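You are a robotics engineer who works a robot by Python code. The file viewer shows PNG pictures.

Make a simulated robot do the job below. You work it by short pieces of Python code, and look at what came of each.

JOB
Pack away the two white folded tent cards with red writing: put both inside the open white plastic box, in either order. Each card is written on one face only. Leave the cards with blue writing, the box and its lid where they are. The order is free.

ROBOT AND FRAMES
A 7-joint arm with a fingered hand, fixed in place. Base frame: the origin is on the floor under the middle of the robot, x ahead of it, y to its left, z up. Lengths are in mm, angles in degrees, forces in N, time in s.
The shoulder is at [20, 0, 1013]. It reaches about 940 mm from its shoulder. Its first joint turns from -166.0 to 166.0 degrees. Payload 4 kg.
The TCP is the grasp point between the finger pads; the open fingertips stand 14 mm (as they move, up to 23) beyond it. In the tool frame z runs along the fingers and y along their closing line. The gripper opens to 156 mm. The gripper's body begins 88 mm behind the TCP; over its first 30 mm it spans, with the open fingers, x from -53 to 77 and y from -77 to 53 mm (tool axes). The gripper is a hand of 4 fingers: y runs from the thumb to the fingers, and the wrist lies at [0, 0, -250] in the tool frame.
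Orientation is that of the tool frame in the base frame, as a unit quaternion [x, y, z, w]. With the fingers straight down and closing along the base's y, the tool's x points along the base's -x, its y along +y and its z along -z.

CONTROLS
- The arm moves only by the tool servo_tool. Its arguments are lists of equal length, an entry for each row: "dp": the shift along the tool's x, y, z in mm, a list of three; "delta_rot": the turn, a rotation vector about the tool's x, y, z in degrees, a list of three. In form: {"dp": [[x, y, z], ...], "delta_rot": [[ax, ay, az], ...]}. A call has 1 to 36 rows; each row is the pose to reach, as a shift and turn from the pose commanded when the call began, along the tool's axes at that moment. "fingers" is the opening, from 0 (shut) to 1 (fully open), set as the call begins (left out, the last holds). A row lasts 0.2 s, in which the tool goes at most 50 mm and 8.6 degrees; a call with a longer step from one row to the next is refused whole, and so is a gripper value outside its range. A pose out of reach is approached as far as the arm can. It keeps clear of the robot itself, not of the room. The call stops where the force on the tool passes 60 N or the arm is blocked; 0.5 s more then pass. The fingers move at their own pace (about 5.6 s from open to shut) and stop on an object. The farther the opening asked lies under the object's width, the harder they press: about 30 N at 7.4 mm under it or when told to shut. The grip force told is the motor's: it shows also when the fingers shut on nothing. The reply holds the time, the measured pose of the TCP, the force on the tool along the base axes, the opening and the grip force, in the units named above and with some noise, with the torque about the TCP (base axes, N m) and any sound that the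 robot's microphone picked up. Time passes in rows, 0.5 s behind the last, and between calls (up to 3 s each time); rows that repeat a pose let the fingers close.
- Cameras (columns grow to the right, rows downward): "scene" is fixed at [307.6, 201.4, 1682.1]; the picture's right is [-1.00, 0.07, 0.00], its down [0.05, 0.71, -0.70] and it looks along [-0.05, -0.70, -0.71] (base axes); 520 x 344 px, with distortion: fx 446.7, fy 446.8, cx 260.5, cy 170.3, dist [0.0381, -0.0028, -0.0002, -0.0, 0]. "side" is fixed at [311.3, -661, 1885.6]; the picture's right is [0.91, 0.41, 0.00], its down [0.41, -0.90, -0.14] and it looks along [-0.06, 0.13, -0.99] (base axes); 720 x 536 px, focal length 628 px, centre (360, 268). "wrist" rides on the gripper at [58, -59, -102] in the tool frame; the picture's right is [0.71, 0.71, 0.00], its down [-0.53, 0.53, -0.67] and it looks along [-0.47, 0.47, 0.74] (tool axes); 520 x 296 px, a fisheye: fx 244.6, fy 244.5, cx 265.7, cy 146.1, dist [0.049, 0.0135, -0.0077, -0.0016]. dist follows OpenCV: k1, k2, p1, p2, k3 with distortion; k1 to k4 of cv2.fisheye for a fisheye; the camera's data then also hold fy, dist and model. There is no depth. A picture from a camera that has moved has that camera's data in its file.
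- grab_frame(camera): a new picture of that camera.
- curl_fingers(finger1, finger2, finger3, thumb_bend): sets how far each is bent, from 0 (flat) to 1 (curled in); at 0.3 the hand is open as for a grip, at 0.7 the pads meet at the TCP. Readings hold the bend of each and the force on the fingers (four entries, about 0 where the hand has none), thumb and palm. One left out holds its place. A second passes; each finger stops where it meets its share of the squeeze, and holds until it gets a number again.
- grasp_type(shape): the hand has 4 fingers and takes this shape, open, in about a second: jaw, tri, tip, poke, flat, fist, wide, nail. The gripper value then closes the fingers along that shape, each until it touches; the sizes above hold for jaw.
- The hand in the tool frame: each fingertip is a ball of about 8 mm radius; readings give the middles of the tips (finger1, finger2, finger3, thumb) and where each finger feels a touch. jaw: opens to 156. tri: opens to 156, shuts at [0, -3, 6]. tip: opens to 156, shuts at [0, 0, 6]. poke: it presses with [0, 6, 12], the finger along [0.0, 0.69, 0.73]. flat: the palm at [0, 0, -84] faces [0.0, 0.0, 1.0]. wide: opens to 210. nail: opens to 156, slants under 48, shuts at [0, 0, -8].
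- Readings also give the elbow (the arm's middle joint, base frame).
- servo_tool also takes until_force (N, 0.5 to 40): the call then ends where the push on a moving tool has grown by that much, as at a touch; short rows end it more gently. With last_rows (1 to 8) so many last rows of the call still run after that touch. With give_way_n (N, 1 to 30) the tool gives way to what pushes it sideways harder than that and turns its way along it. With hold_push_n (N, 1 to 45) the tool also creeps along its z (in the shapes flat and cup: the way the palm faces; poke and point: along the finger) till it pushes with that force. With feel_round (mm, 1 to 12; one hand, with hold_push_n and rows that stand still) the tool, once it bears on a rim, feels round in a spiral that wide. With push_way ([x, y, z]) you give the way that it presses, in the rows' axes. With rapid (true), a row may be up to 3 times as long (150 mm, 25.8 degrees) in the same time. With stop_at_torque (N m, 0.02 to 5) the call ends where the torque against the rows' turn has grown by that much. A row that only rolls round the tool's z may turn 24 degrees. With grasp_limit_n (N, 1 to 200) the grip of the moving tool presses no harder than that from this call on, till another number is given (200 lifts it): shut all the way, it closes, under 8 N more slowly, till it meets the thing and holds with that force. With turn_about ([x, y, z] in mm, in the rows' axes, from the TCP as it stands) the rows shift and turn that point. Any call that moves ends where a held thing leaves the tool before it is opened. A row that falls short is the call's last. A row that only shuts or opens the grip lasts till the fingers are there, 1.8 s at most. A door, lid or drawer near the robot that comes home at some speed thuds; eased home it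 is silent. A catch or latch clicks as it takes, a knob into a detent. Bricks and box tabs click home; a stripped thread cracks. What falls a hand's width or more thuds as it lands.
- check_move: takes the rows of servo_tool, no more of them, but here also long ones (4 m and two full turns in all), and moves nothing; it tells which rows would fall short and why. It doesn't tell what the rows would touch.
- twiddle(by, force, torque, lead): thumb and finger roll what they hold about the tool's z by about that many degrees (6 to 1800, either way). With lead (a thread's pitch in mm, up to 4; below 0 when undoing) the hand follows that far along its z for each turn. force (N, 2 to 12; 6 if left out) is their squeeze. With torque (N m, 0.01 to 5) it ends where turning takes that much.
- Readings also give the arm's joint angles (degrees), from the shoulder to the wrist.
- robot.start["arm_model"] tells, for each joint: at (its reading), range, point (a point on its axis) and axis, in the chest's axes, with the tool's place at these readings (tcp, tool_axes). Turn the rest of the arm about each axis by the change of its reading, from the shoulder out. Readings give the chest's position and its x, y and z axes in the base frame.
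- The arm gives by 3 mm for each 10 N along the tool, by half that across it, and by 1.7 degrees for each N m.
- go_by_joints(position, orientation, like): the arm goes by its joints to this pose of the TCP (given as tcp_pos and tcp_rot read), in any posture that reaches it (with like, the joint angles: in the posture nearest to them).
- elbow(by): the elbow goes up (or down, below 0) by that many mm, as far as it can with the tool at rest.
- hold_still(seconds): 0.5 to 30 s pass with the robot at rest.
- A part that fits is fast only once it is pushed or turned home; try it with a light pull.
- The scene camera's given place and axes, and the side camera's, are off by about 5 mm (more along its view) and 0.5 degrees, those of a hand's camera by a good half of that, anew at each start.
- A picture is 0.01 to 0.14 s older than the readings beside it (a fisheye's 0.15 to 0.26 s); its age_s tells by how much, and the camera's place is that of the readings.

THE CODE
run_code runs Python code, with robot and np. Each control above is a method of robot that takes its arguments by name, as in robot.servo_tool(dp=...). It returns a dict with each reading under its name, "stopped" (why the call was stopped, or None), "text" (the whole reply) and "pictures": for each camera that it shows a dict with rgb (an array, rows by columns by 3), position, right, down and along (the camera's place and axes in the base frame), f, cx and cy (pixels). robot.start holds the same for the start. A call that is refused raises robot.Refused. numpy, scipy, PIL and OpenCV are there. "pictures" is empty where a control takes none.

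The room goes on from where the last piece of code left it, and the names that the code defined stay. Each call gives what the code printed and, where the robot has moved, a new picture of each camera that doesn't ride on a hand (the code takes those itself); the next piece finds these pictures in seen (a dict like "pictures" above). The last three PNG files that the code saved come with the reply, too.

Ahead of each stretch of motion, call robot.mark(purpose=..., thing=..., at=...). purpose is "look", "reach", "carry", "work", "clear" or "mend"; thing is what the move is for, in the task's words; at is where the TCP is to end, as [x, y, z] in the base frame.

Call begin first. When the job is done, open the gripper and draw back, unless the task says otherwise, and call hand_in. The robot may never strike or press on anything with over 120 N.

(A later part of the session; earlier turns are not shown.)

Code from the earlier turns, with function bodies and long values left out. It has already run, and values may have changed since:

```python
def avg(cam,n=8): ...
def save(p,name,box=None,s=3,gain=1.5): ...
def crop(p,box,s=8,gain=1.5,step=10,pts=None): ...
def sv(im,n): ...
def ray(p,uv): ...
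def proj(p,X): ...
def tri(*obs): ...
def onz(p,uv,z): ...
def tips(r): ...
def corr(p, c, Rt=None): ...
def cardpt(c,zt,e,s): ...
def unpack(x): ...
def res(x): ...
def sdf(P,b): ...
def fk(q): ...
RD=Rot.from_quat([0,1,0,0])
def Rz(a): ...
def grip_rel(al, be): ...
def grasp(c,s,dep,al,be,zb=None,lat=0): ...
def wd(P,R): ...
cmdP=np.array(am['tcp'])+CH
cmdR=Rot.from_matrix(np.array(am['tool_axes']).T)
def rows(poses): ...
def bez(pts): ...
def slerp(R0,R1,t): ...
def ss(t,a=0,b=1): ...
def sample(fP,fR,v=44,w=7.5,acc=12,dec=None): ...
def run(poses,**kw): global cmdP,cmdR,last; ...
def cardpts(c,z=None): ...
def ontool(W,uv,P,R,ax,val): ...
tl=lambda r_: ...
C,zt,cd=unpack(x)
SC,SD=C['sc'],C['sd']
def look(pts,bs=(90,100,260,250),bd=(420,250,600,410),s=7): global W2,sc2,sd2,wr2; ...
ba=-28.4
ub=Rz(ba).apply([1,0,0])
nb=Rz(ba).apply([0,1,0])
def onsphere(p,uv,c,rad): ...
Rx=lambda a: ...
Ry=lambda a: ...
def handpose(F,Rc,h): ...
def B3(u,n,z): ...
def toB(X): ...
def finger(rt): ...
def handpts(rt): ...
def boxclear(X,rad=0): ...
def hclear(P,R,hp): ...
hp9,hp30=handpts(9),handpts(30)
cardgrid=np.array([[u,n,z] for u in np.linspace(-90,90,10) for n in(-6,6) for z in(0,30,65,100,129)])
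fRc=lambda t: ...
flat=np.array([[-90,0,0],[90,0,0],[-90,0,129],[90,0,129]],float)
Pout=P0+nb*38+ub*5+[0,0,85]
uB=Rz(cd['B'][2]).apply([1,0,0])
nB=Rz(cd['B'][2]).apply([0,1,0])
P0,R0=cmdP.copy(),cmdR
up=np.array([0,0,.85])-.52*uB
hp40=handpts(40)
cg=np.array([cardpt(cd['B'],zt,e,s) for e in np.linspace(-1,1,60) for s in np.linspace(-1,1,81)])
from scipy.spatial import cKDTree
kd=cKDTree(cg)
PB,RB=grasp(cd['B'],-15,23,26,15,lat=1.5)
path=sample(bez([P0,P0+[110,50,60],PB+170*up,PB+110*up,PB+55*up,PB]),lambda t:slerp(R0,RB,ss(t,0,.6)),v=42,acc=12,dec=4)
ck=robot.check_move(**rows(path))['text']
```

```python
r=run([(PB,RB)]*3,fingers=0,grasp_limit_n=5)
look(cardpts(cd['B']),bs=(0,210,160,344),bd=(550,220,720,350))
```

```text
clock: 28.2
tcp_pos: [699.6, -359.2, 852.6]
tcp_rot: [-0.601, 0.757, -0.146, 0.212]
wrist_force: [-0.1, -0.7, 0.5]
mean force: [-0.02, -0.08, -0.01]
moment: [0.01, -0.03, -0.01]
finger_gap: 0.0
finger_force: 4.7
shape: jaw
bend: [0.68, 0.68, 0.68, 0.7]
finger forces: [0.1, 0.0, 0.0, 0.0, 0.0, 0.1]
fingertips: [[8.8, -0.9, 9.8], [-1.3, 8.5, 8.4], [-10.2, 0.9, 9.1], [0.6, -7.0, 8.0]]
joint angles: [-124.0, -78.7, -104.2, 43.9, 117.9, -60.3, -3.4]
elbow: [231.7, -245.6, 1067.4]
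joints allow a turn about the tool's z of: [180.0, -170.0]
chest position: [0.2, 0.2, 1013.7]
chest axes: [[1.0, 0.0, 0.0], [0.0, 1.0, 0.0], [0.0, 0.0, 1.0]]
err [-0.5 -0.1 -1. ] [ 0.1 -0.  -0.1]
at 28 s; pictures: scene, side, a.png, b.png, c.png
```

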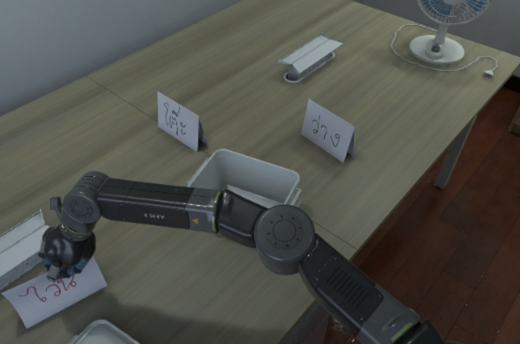

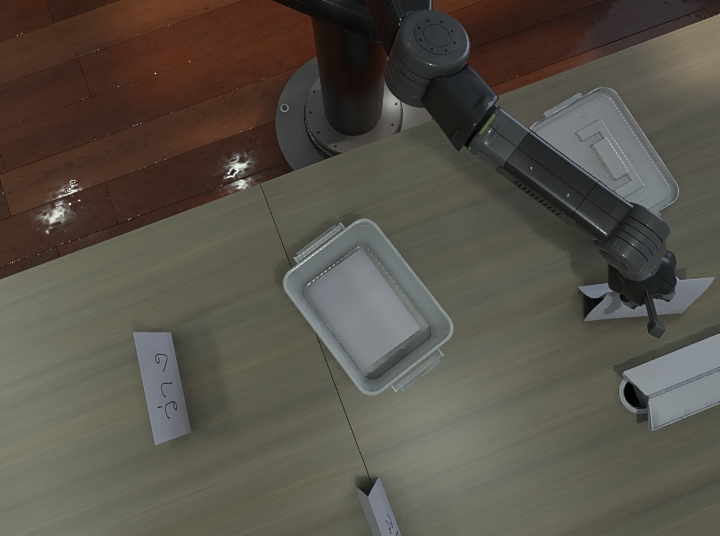

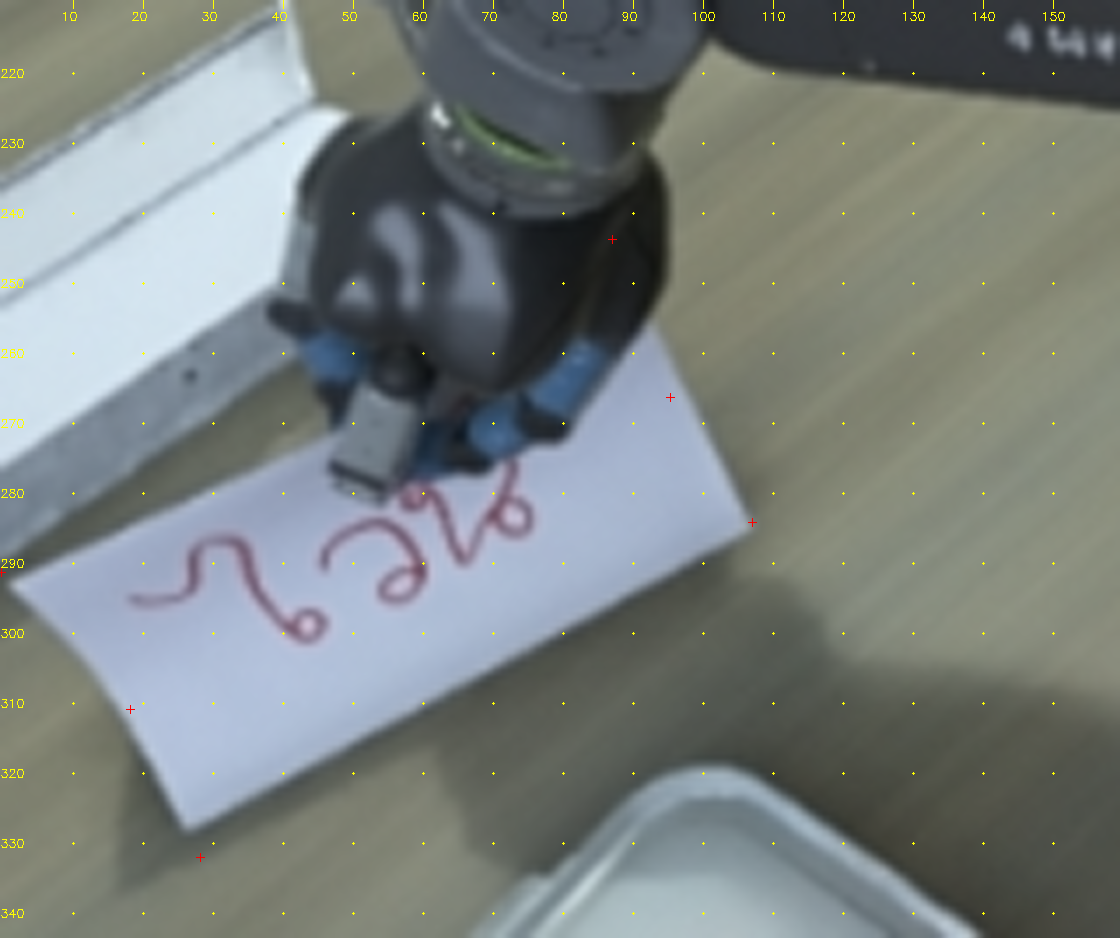

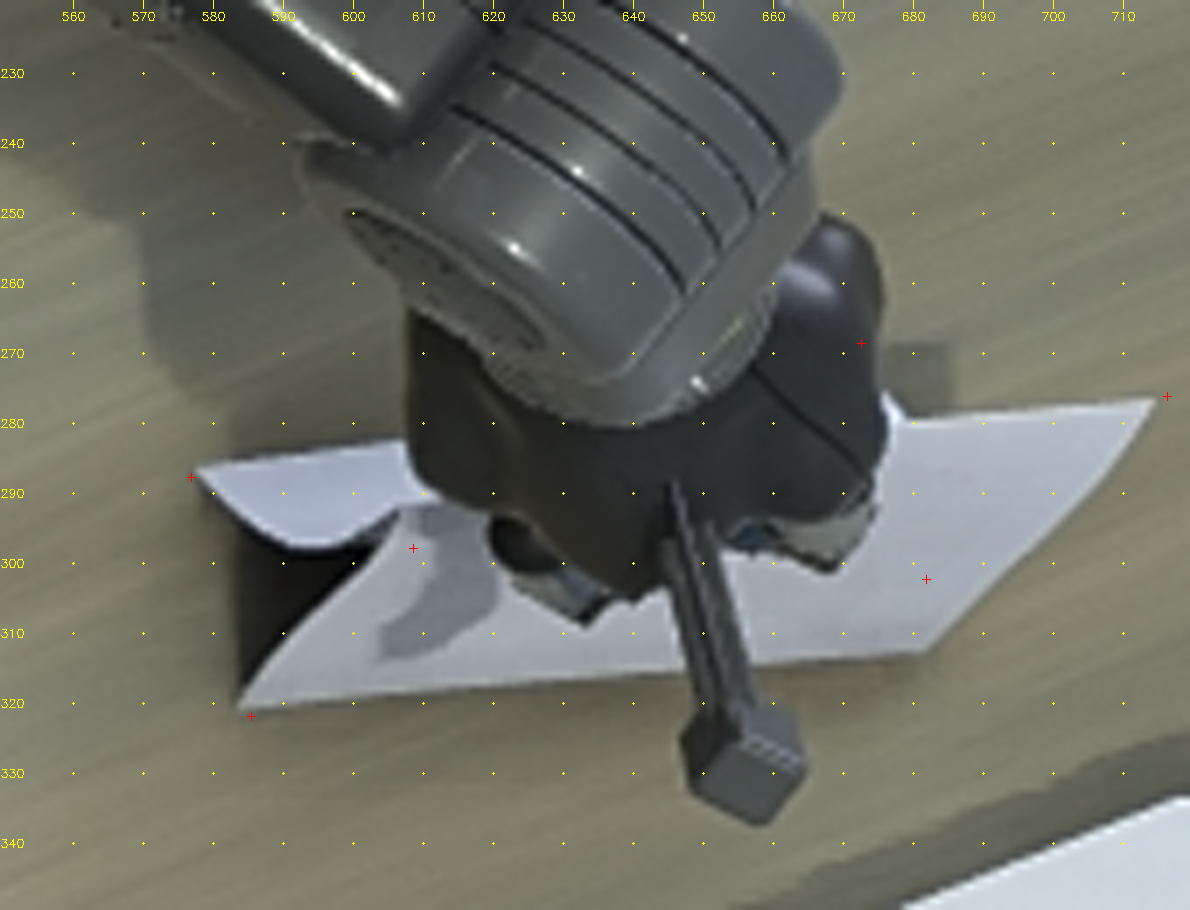

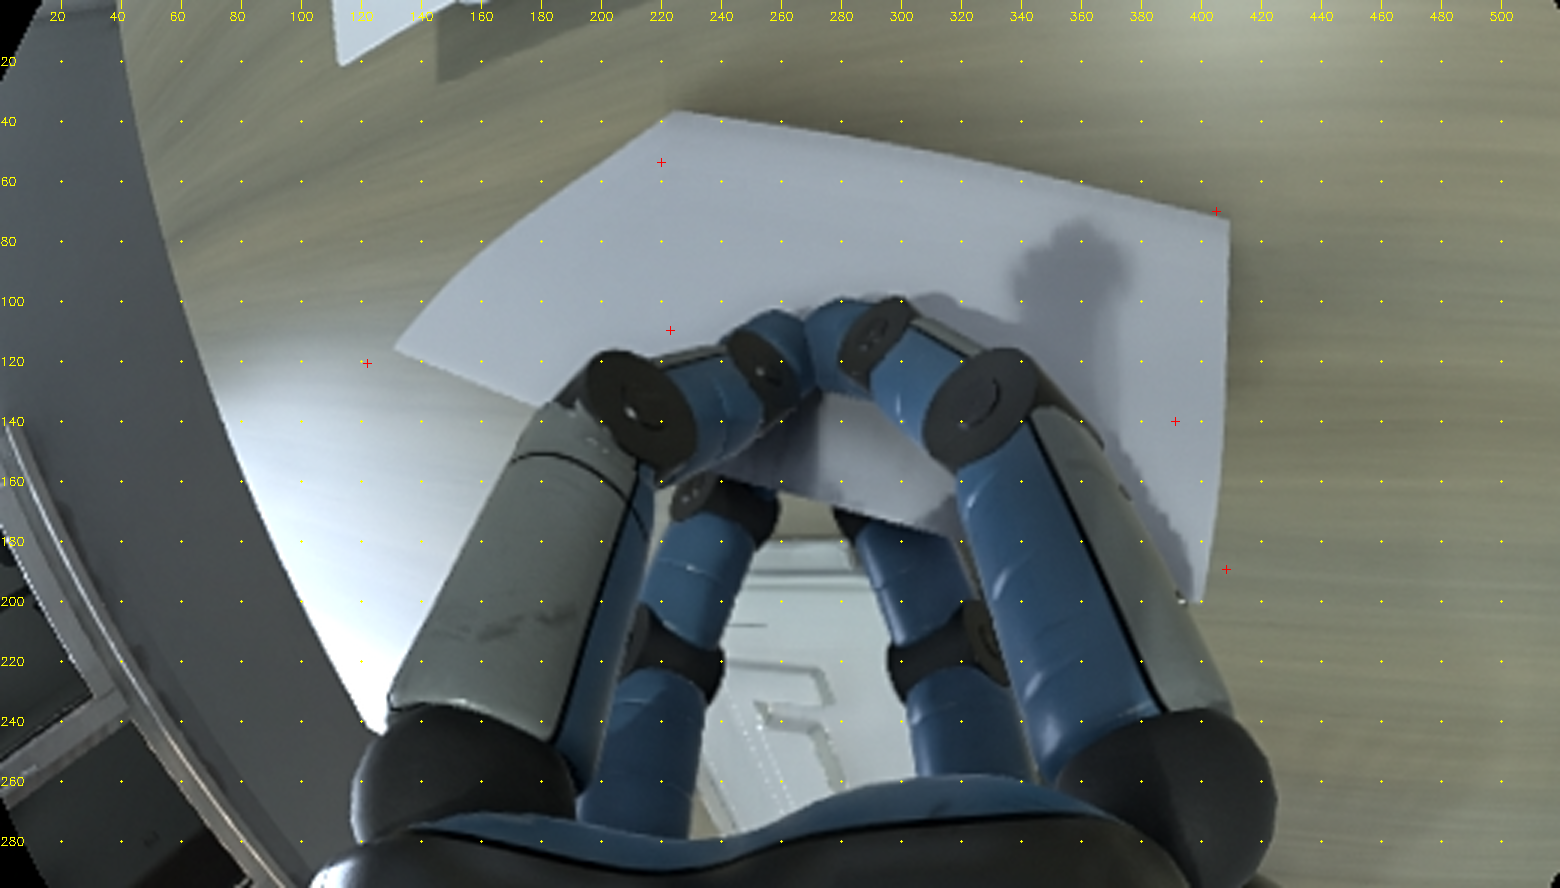

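```python
tf=tri((SC,(0.5,292.7)),(SD,(715,276.3)),(W2,(130.7,115.7)));tn=tri((SD,(606.8,292)),(W2,(400,201)))
d=tf[0]-tn[0];ya=np.degrees(np.arctan2(d[1],d[0]));pit=np.degrees(np.arcsin(d[2]/np.linalg.norm(d)));print(tf,tn,ya,pit)
Rc=Rz(ya)*Ry(-pit)*Rx(-17);F=(tf[0]+tn[0])/2-Rc.apply([0,0,130])
hold=(Rc.inv().apply(cmdP-F),Rc.inv()*cmdR);print(hold[0])
F1=B3(0,-45,890);Rc1=Rz(ba)*Rx(-18)
fF=bez([F,F+[-3,6,110],F+[-90,0,190],F1+[60,35,85],F1]);fRc=lambda t:slerp(Rc,Rc1,ss(t,.12,.92))
pathF=sample(fF,fRc,v=34,acc=5,dec=7);path=[handpose(f_,r_,hold) for f_,r_ in pathF]
cl=[round(boxclear(f_+r_.apply(cardgrid))) for f_,r_ in pathF];w_=[round(wd(P,R)) for P,R in path];print(len(path),cl,w_)
ck=robot.check_move(**rows(path))['text'];assert ck.startswith('every row') and min(cl)>25 and max(w_)<686,ck
Pend,_=handpose(B3(0,-60,758),Rz(ba)*Rx(-36),hold)
robot.mark(purpose='carry',thing='second tent card with red writing',at=Pend.tolist())
r=run(path)
look(F1+Rc1.apply(flat),bs=(170,90,330,255),bd=(275,205,465,405),s=6)
```

```text
(array([ 787.9, -299.5,  869.3]), [np.float64(1.0644168409142756), np.float64(1.467700152516324), np.float64(1.4201882766325145)]) (array([ 634.9, -395.2,  872.5]), [np.float64(0.2864803524343542), np.float64(0.28648035243434994)]) 32.04114168432395 -1.007782064374961
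[-15.5   1.4 112. ]
24 [255, 255, 253, 250, 241, 227, 205, 177, 152, 129, 109, 94, 81, 71, 65, 61, 60, 57, 53, 45, 39, 35, 32, 32] [669, 669, 669, 668, 665, 656, 643, 629, 614, 601, 590, 580, 571, 564, 558, 553, 549, 546, 544, 542, 540, 538, 537, 536]
clock: 33.5
tcp_pos: [272.7, -573.6, 994.1]
tcp_rot: [-0.14, 0.953, -0.242, 0.112]
wrist_force: [-0.2, -0.7, 0.3]
moment: [0.04, -0.03, 0.0]
finger_gap: 0.0
finger_force: 5.0
shape: jaw
bend: [0.68, 0.68, 0.67, 0.7]
finger forces: [0.1, 0.1, 0.1, 0.0, 0.1, 0.0]
fingertips: [[8.8, -0.2, 8.8], [-2.1, 9.1, 9.0], [-10.2, 0.9, 9.1], [0.6, -7.0, 8.0]]
joint angles: [-59.4, -44.6, -101.8, 91.0, 123.9, -52.1, 40.0]
elbow: [-68.4, -219.7, 1240.6]
joints allow a turn about the tool's z of: [150.0, -220.0]
chest position: [0.2, 0.2, 1013.7]
chest axes: [[1.0, 0.0, 0.0], [0.0, 1.0, 0.0], [0.0, 0.0, 1.0]]
err [ 1.1 -0.5 -2. ] [-0.2 -0.2 -0.2]
at 34 s; pictures: scene, side, a.png, b.png, c.png
```

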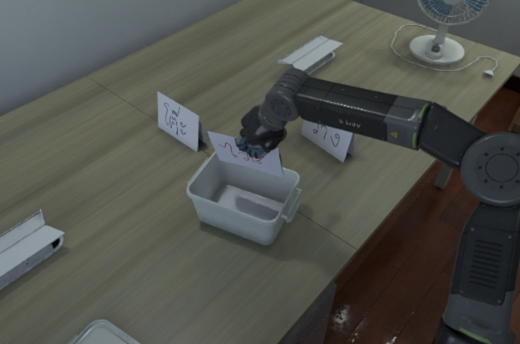

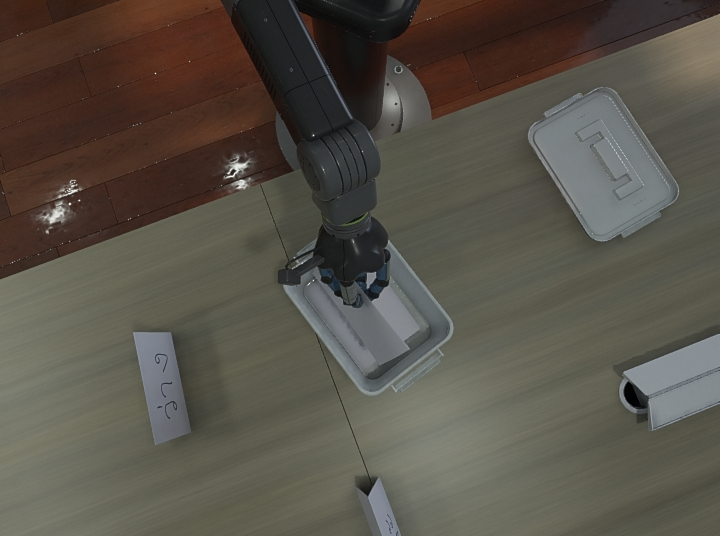

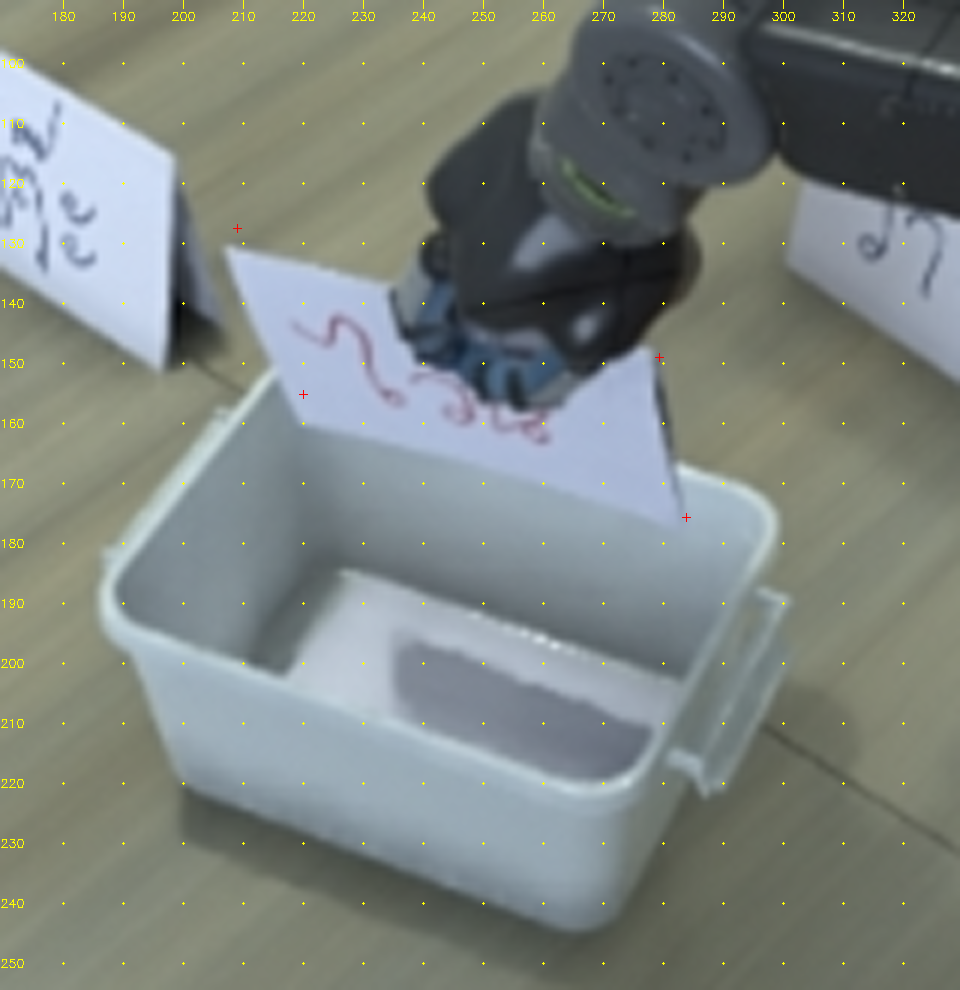

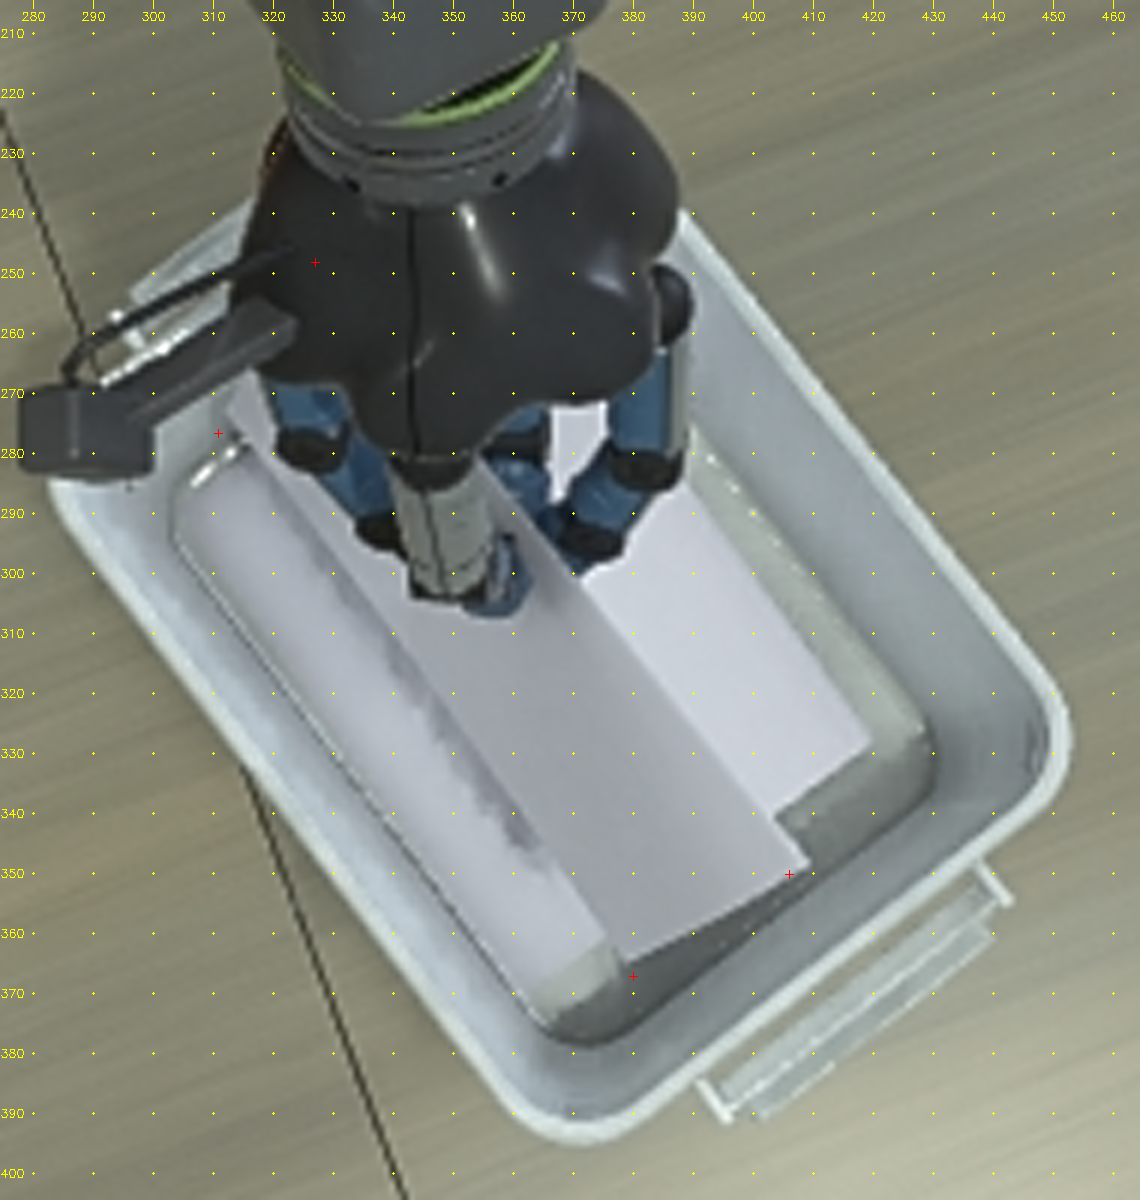

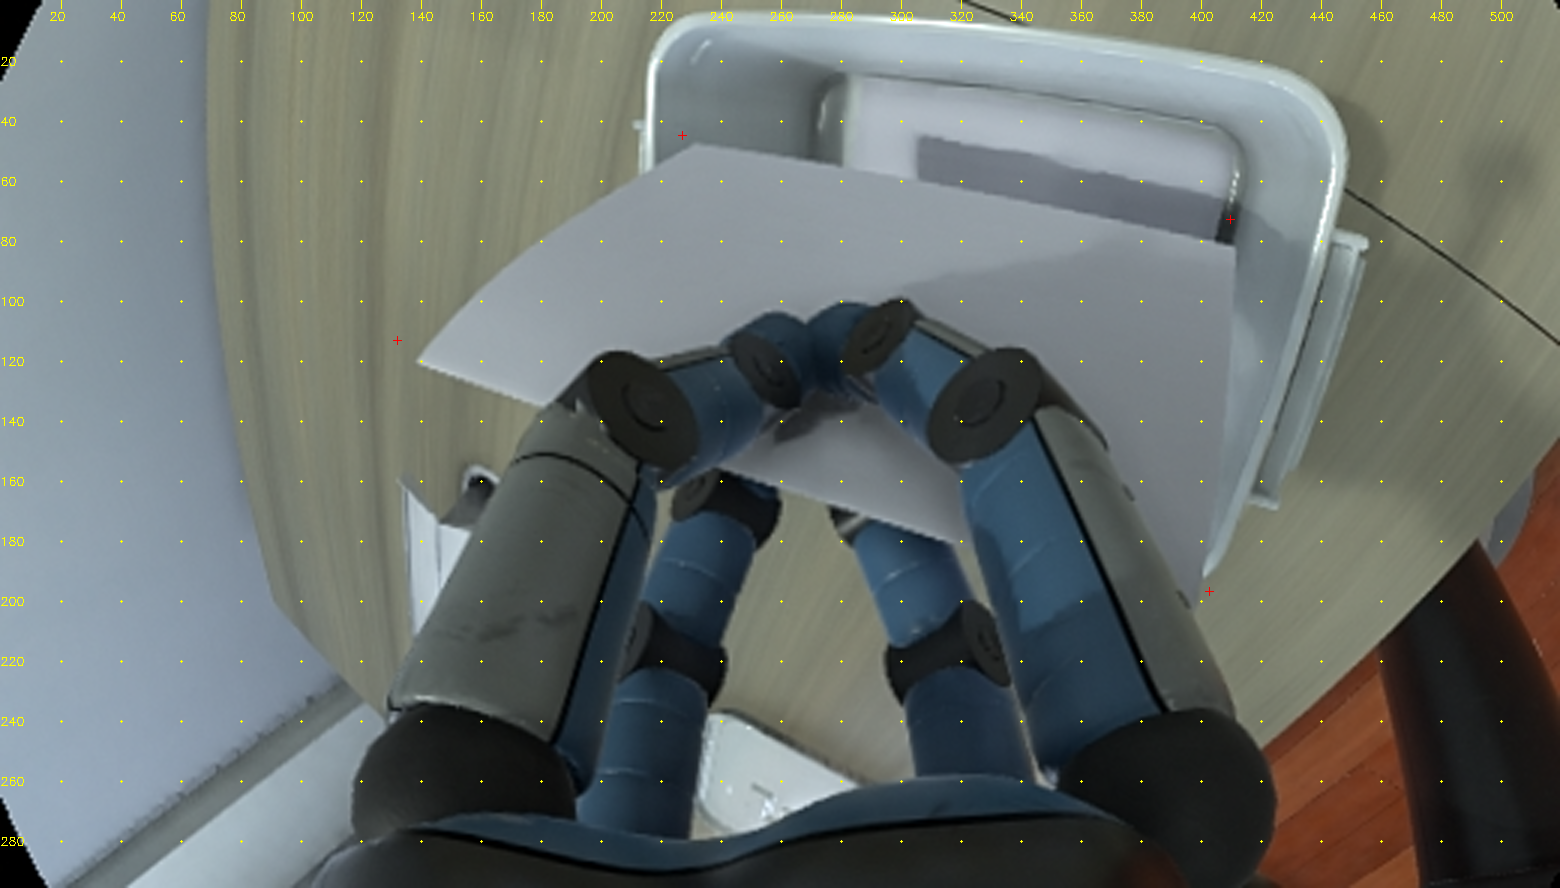

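```python
tf=tri((SC,(206.8,130.3)),(SD,(409.5,348.7)),(W2,(138,120)));tn=tri((SC,(278,147.5)),(W2,(399,203)))
bf=tri((SD,(378.5,365.3)),(W2,(231,47.5)));bn=tri((SD,(311.3,273)),(W2,(411.3,82)))
cor=np.array([v[0] for v in(tn,tf,bn,bf)]);print(toB(cor),[np.array(v[1]) for v in(tn,tf,bn,bf)])
print(toB(np.array([onsphere(SC,(283,177.3),tn[0],130),onsphere(SC,(220,160.3),tf[0],130)])))
Pm=np.array(r['tcp_pos']);print(toB(Pm))
Rc=Rz(ba+1.5)*Ry(1.5)*Rx(-18.5);F=B3(-3,-43,886)
hold=(Rc.inv().apply(Pm-F),Rc.inv()*cmdR);print(hold[0])
for chord,tilt in[(36,30),(36,28),(36,27),(37,26),(35,27)]:
    P,_=handpose(B3(1,-62,757),Rz(ba)*Rx(-chord),hold);_,R=handpose(F,Rz(ba)*Rx(-tilt),hold)
    print(chord,tilt,toB(P),round(hclear(P,R,hp9)),round(hclear(P,R,hp30)),round(wd(P,R)))
```

```text
[[ -87.6   -4.2 1017.3]
 [  91.6    1.5 1008.1]
 [ -89.6  -41.7  921.5]
 [  85.8  -43.6  888.6]] [array([1., 1.]), array([1.2, 1.2, 1.2]), array([0.2, 0.2]), array([1.6, 1.6])]
[[-90.6 -37.5 891.7]
 [ 84.7 -34.  883.2]]
[[-14.3  -9.  994.1]]
[-13.2  -1.7 113.1]
36 30 [[-12.2   3.1 849.5]] 14 14 465
36 28 [[-12.2   3.1 849.5]] 17 17 469
36 27 [[-12.2   3.1 849.5]] 18 18 471
37 26 [[-12.2   4.8 848.3]] 18 16 472
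35 27 [[-12.2   1.5 850.6]] 20 19 472
at 34 s; pictures: none, as the robot has not moved
```

```python
Rc=Rz(ba+1.2)*Ry(2.6)*Rx(-17.5);F=B3(-2.7,-40.5,887.5)
hold=(Rc.inv().apply(Pm-F),Rc.inv()*cmdR)
Fe=B3(0,-63,757)
Pend,_=handpose(Fe,Rz(ba)*Rx(-36),hold);_,Rend=handpose(F,Rz(ba)*Rx(-27),hold)
P0,R0=cmdP.copy(),cmdR
path=sample(bez([P0,Pend+[0,0,50]-nb*8,Pend]),lambda t:slerp(R0,Rend,ss(t,0,.8)),v=22,acc=7,dec=4)
cl=[round(hclear(P,R,hp9)) for P,R in path];print(toB(Pend),cl,hclear(Pend,Rend,hp30))
ck=robot.check_move(**rows(path))['text'];assert ck.startswith('every row') and min(cl)>=12,ck
robot.mark(purpose='carry',thing='second tent card with red writing',at=Pend.tolist())
r=run(path)
look(Fe+(Rz(ba)*Rx(-36)).apply(flat),bs=(170,110,330,255),bd=(275,205,465,405),s=6)
```

```text
[[-15.7   0.8 847.4]] [124, 115, 101, 86, 68, 51, 41, 33, 24, 18, 16] 15.976515915974844
clock: 36.4
tcp_pos: [276.0, -565.6, 846.4]
tcp_rot: [-0.143, 0.933, -0.321, 0.081]
wrist_force: [0.4, -0.3, -0.3]
moment: [-0.01, 0.01, 0.0]
finger_gap: 0.0
finger_force: 5.0
shape: jaw
bend: [0.68, 0.68, 0.67, 0.7]
finger forces: [0.1, 0.1, 0.0, 0.0, 0.1, 0.0]
fingertips: [[8.8, -0.2, 8.8], [-2.1, 9.1, 9.0], [-11.1, 1.9, 8.7], [0.6, -7.0, 8.0]]
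joint angles: [-70.2, -42.9, -124.3, 108.4, 88.0, -28.5, 77.7]
elbow: [-31.0, -231.8, 1236.5]
joints allow a turn about the tool's z of: [90.0, -250.0]
chest position: [0.2, 0.2, 1013.7]
chest axes: [[1.0, 0.0, 0.0], [0.0, 1.0, 0.0], [0.0, 0.0, 1.0]]
err [-0.  -1.3 -1. ] [-0.  -0.2  0.1]
at 36 s; pictures: scene, side, a.png, b.png, c.png
```

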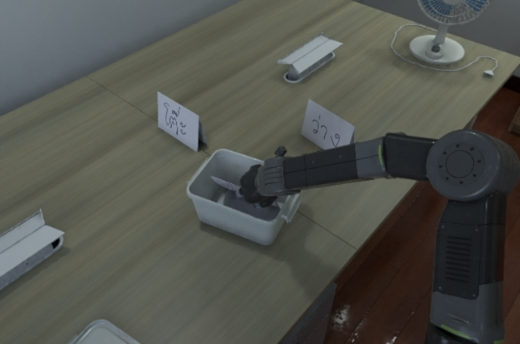

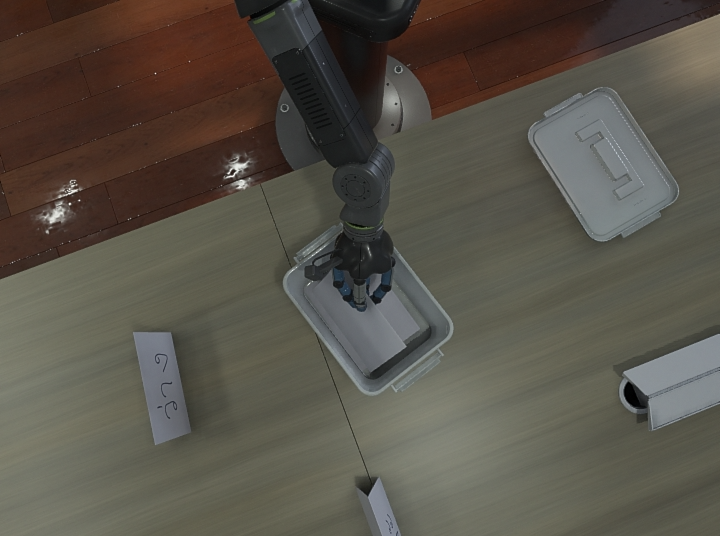

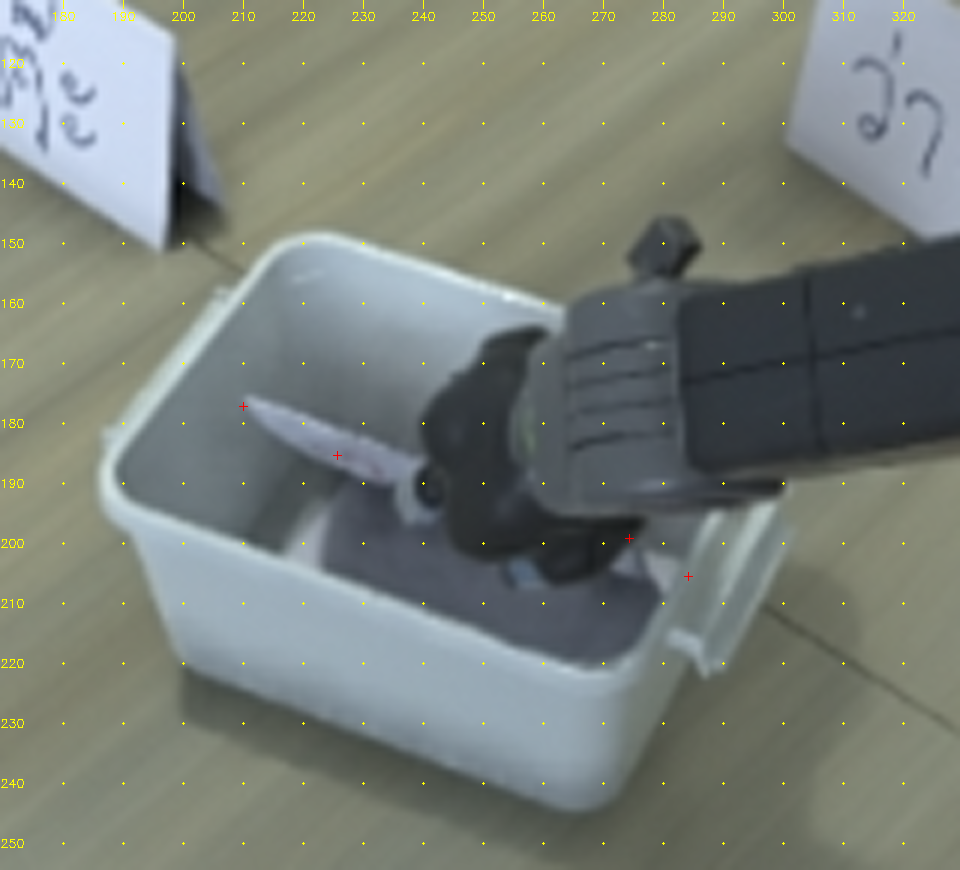

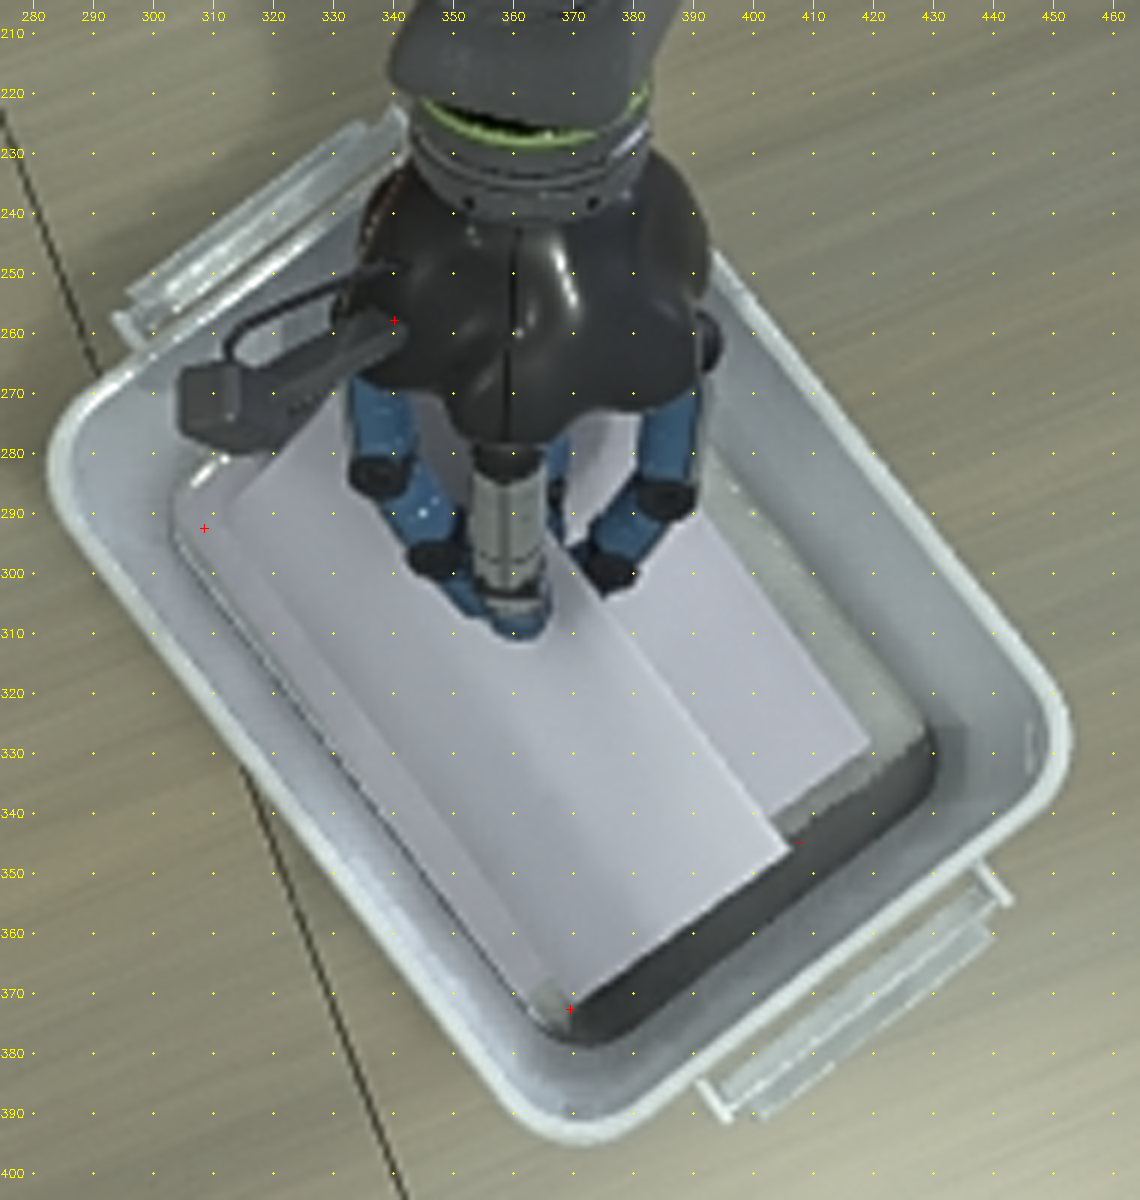

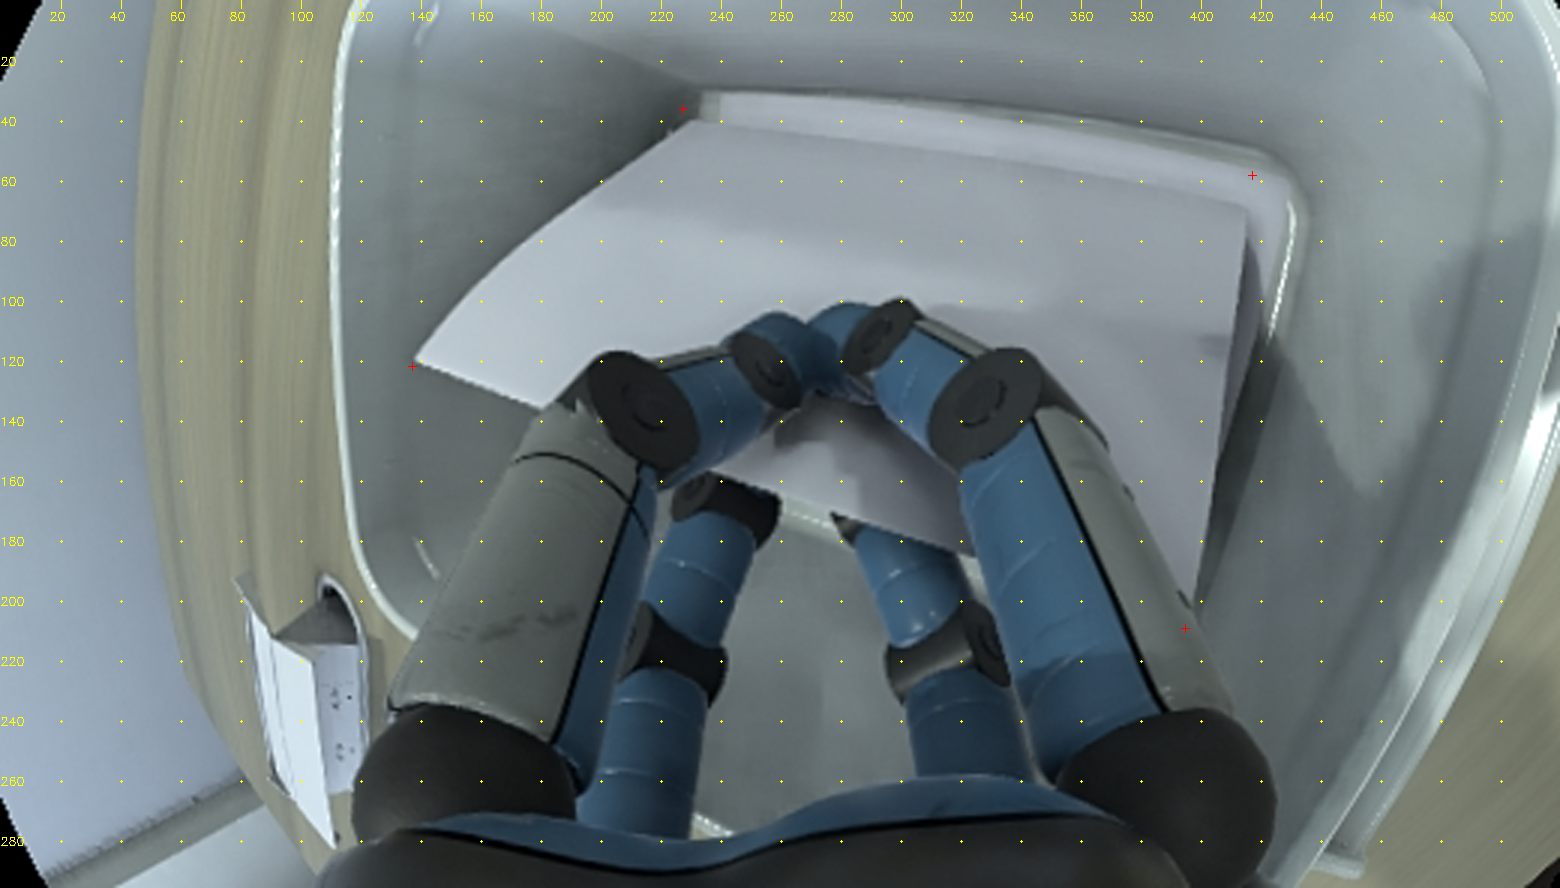

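```python
P0,R0=cmdP.copy(),cmdR
Pout=P0+nb*32+[0,0,90];Pfin=np.array([330,-400,1060.]);Rfin=slerp(R0,Rz(16)*RD,.6)
path=sample(bez([P0,P0+nb*19+[0,0,36],Pout]),lambda t:R0,v=22,acc=6,dec=10)
cl=[round(hclear(P,R,hp30)) for P,R in path];print(cl,hclear(Pout,R0,handpts(50)));assert min(cl)>=7
robot.mark(purpose='clear',thing='second tent card with red writing',at=Pfin.tolist())
r=run([(P0,R0)],fingers=0.28)
r=run(path)
w=robot.grab_frame(camera='wrist')['pictures']['wrist']
if not r['stopped']:
    path=sample(bez([Pout,Pout+nb*20+[0,0,75],Pfin]),lambda t:slerp(R0,Rfin,ss(t)),v=26,acc=10,dec=4)
    r=run(path,fingers=1)
look(np.array([B3(0,0,753)]),bs=(170,110,330,255),bd=(275,205,465,405),s=6)
```

```text
[17, 17, 14, 12, 20, 30, 38, 41] 30.058948259228117
clock: 37.4
tcp_pos: [276.0, -565.4, 846.0]
tcp_rot: [-0.143, 0.933, -0.321, 0.081]
wrist_force: [-0.8, 0.9, 0.0]
mean force: [-0.17, -0.13, -0.15]
moment: [-0.01, -0.01, 0.02]
finger_gap: 44.9
finger_force: 0.0
shape: jaw
bend: [0.59, 0.59, 0.59, 0.58]
finger forces: [0.0, 0.0, 0.0, 0.0, 0.0, 0.0]
fingertips: [[30.2, 0.5, 5.6], [0.3, 29.7, 5.8], [-30.0, 0.2, 6.2], [0.2, -29.4, 6.2]]
joint angles: [-70.2, -42.9, -124.3, 108.4, 87.9, -28.4, 77.7]
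elbow: [-32.4, -234.5, 1236.2]
joints allow a turn about the tool's z of: [90.0, -250.0]
chest position: [0.2, 0.2, 1013.7]
chest axes: [[1.0, 0.0, 0.0], [0.0, 1.0, 0.0], [0.0, 0.0, 1.0]]
err [-0.  -1.1 -1.4] [-0.  -0.2  0.1]
clock: 39.7
tcp_pos: [290.9, -535.3, 938.2]
tcp_rot: [-0.143, 0.933, -0.321, 0.079]
wrist_force: [0.2, -0.4, 0.2]
moment: [0.03, -0.01, 0.02]
finger_gap: 45.1
finger_force: 0.1
shape: jaw
bend: [0.59, 0.59, 0.59, 0.58]
finger forces: [0.1, 0.0, 0.0, 0.0, 0.0, 0.0]
fingertips: [[30.2, 0.5, 5.6], [0.3, 29.7, 5.8], [-30.0, 0.2, 6.2], [0.2, -29.4, 6.2]]
joint angles: [-62.9, -33.7, -111.4, 109.4, 106.7, -34.5, 65.0]
elbow: [-37.6, -185.9, 1278.9]
joints allow a turn about the tool's z of: [120.0, -240.0]
chest position: [0.2, 0.2, 1013.7]
chest axes: [[1.0, 0.0, 0.0], [0.0, 1.0, 0.0], [0.0, 0.0, 1.0]]
err [-0.4  0.9  0.8] [-0.1  0.1  0. ]
clock: 42.6
tcp_pos: [330.0, -400.9, 1060.4]
tcp_rot: [-0.144, 0.98, -0.134, 0.032]
wrist_force: [-0.1, 0.4, 0.2]
moment: [0.01, 0.01, -0.02]
finger_gap: 155.6
finger_force: 0.0
shape: jaw
bend: [0.3, 0.3, 0.3, 0.3]
finger forces: [0.1, 0.1, 0.0, 0.1, 0.0, 0.0]
fingertips: [[86.3, 0.8, 5.9], [-0.4, 85.8, 6.2], [-85.9, 0.0, 5.8], [0.6, -85.6, 5.5]]
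joint angles: [-64.1, -30.2, -91.5, 93.8, 138.7, -74.5, 49.9]
elbow: [-21.7, -167.0, 1292.7]
joints allow a turn about the tool's z of: [130.0, -240.0]
chest position: [0.2, 0.2, 1013.7]
chest axes: [[1.0, 0.0, 0.0], [0.0, 1.0, 0.0], [0.0, 0.0, 1.0]]
err [ 0.  -0.9  0.4] [ 0.4  0.1 -0.2]
at 43 s; pictures: scene, side, a.png, b.png, c.png
```

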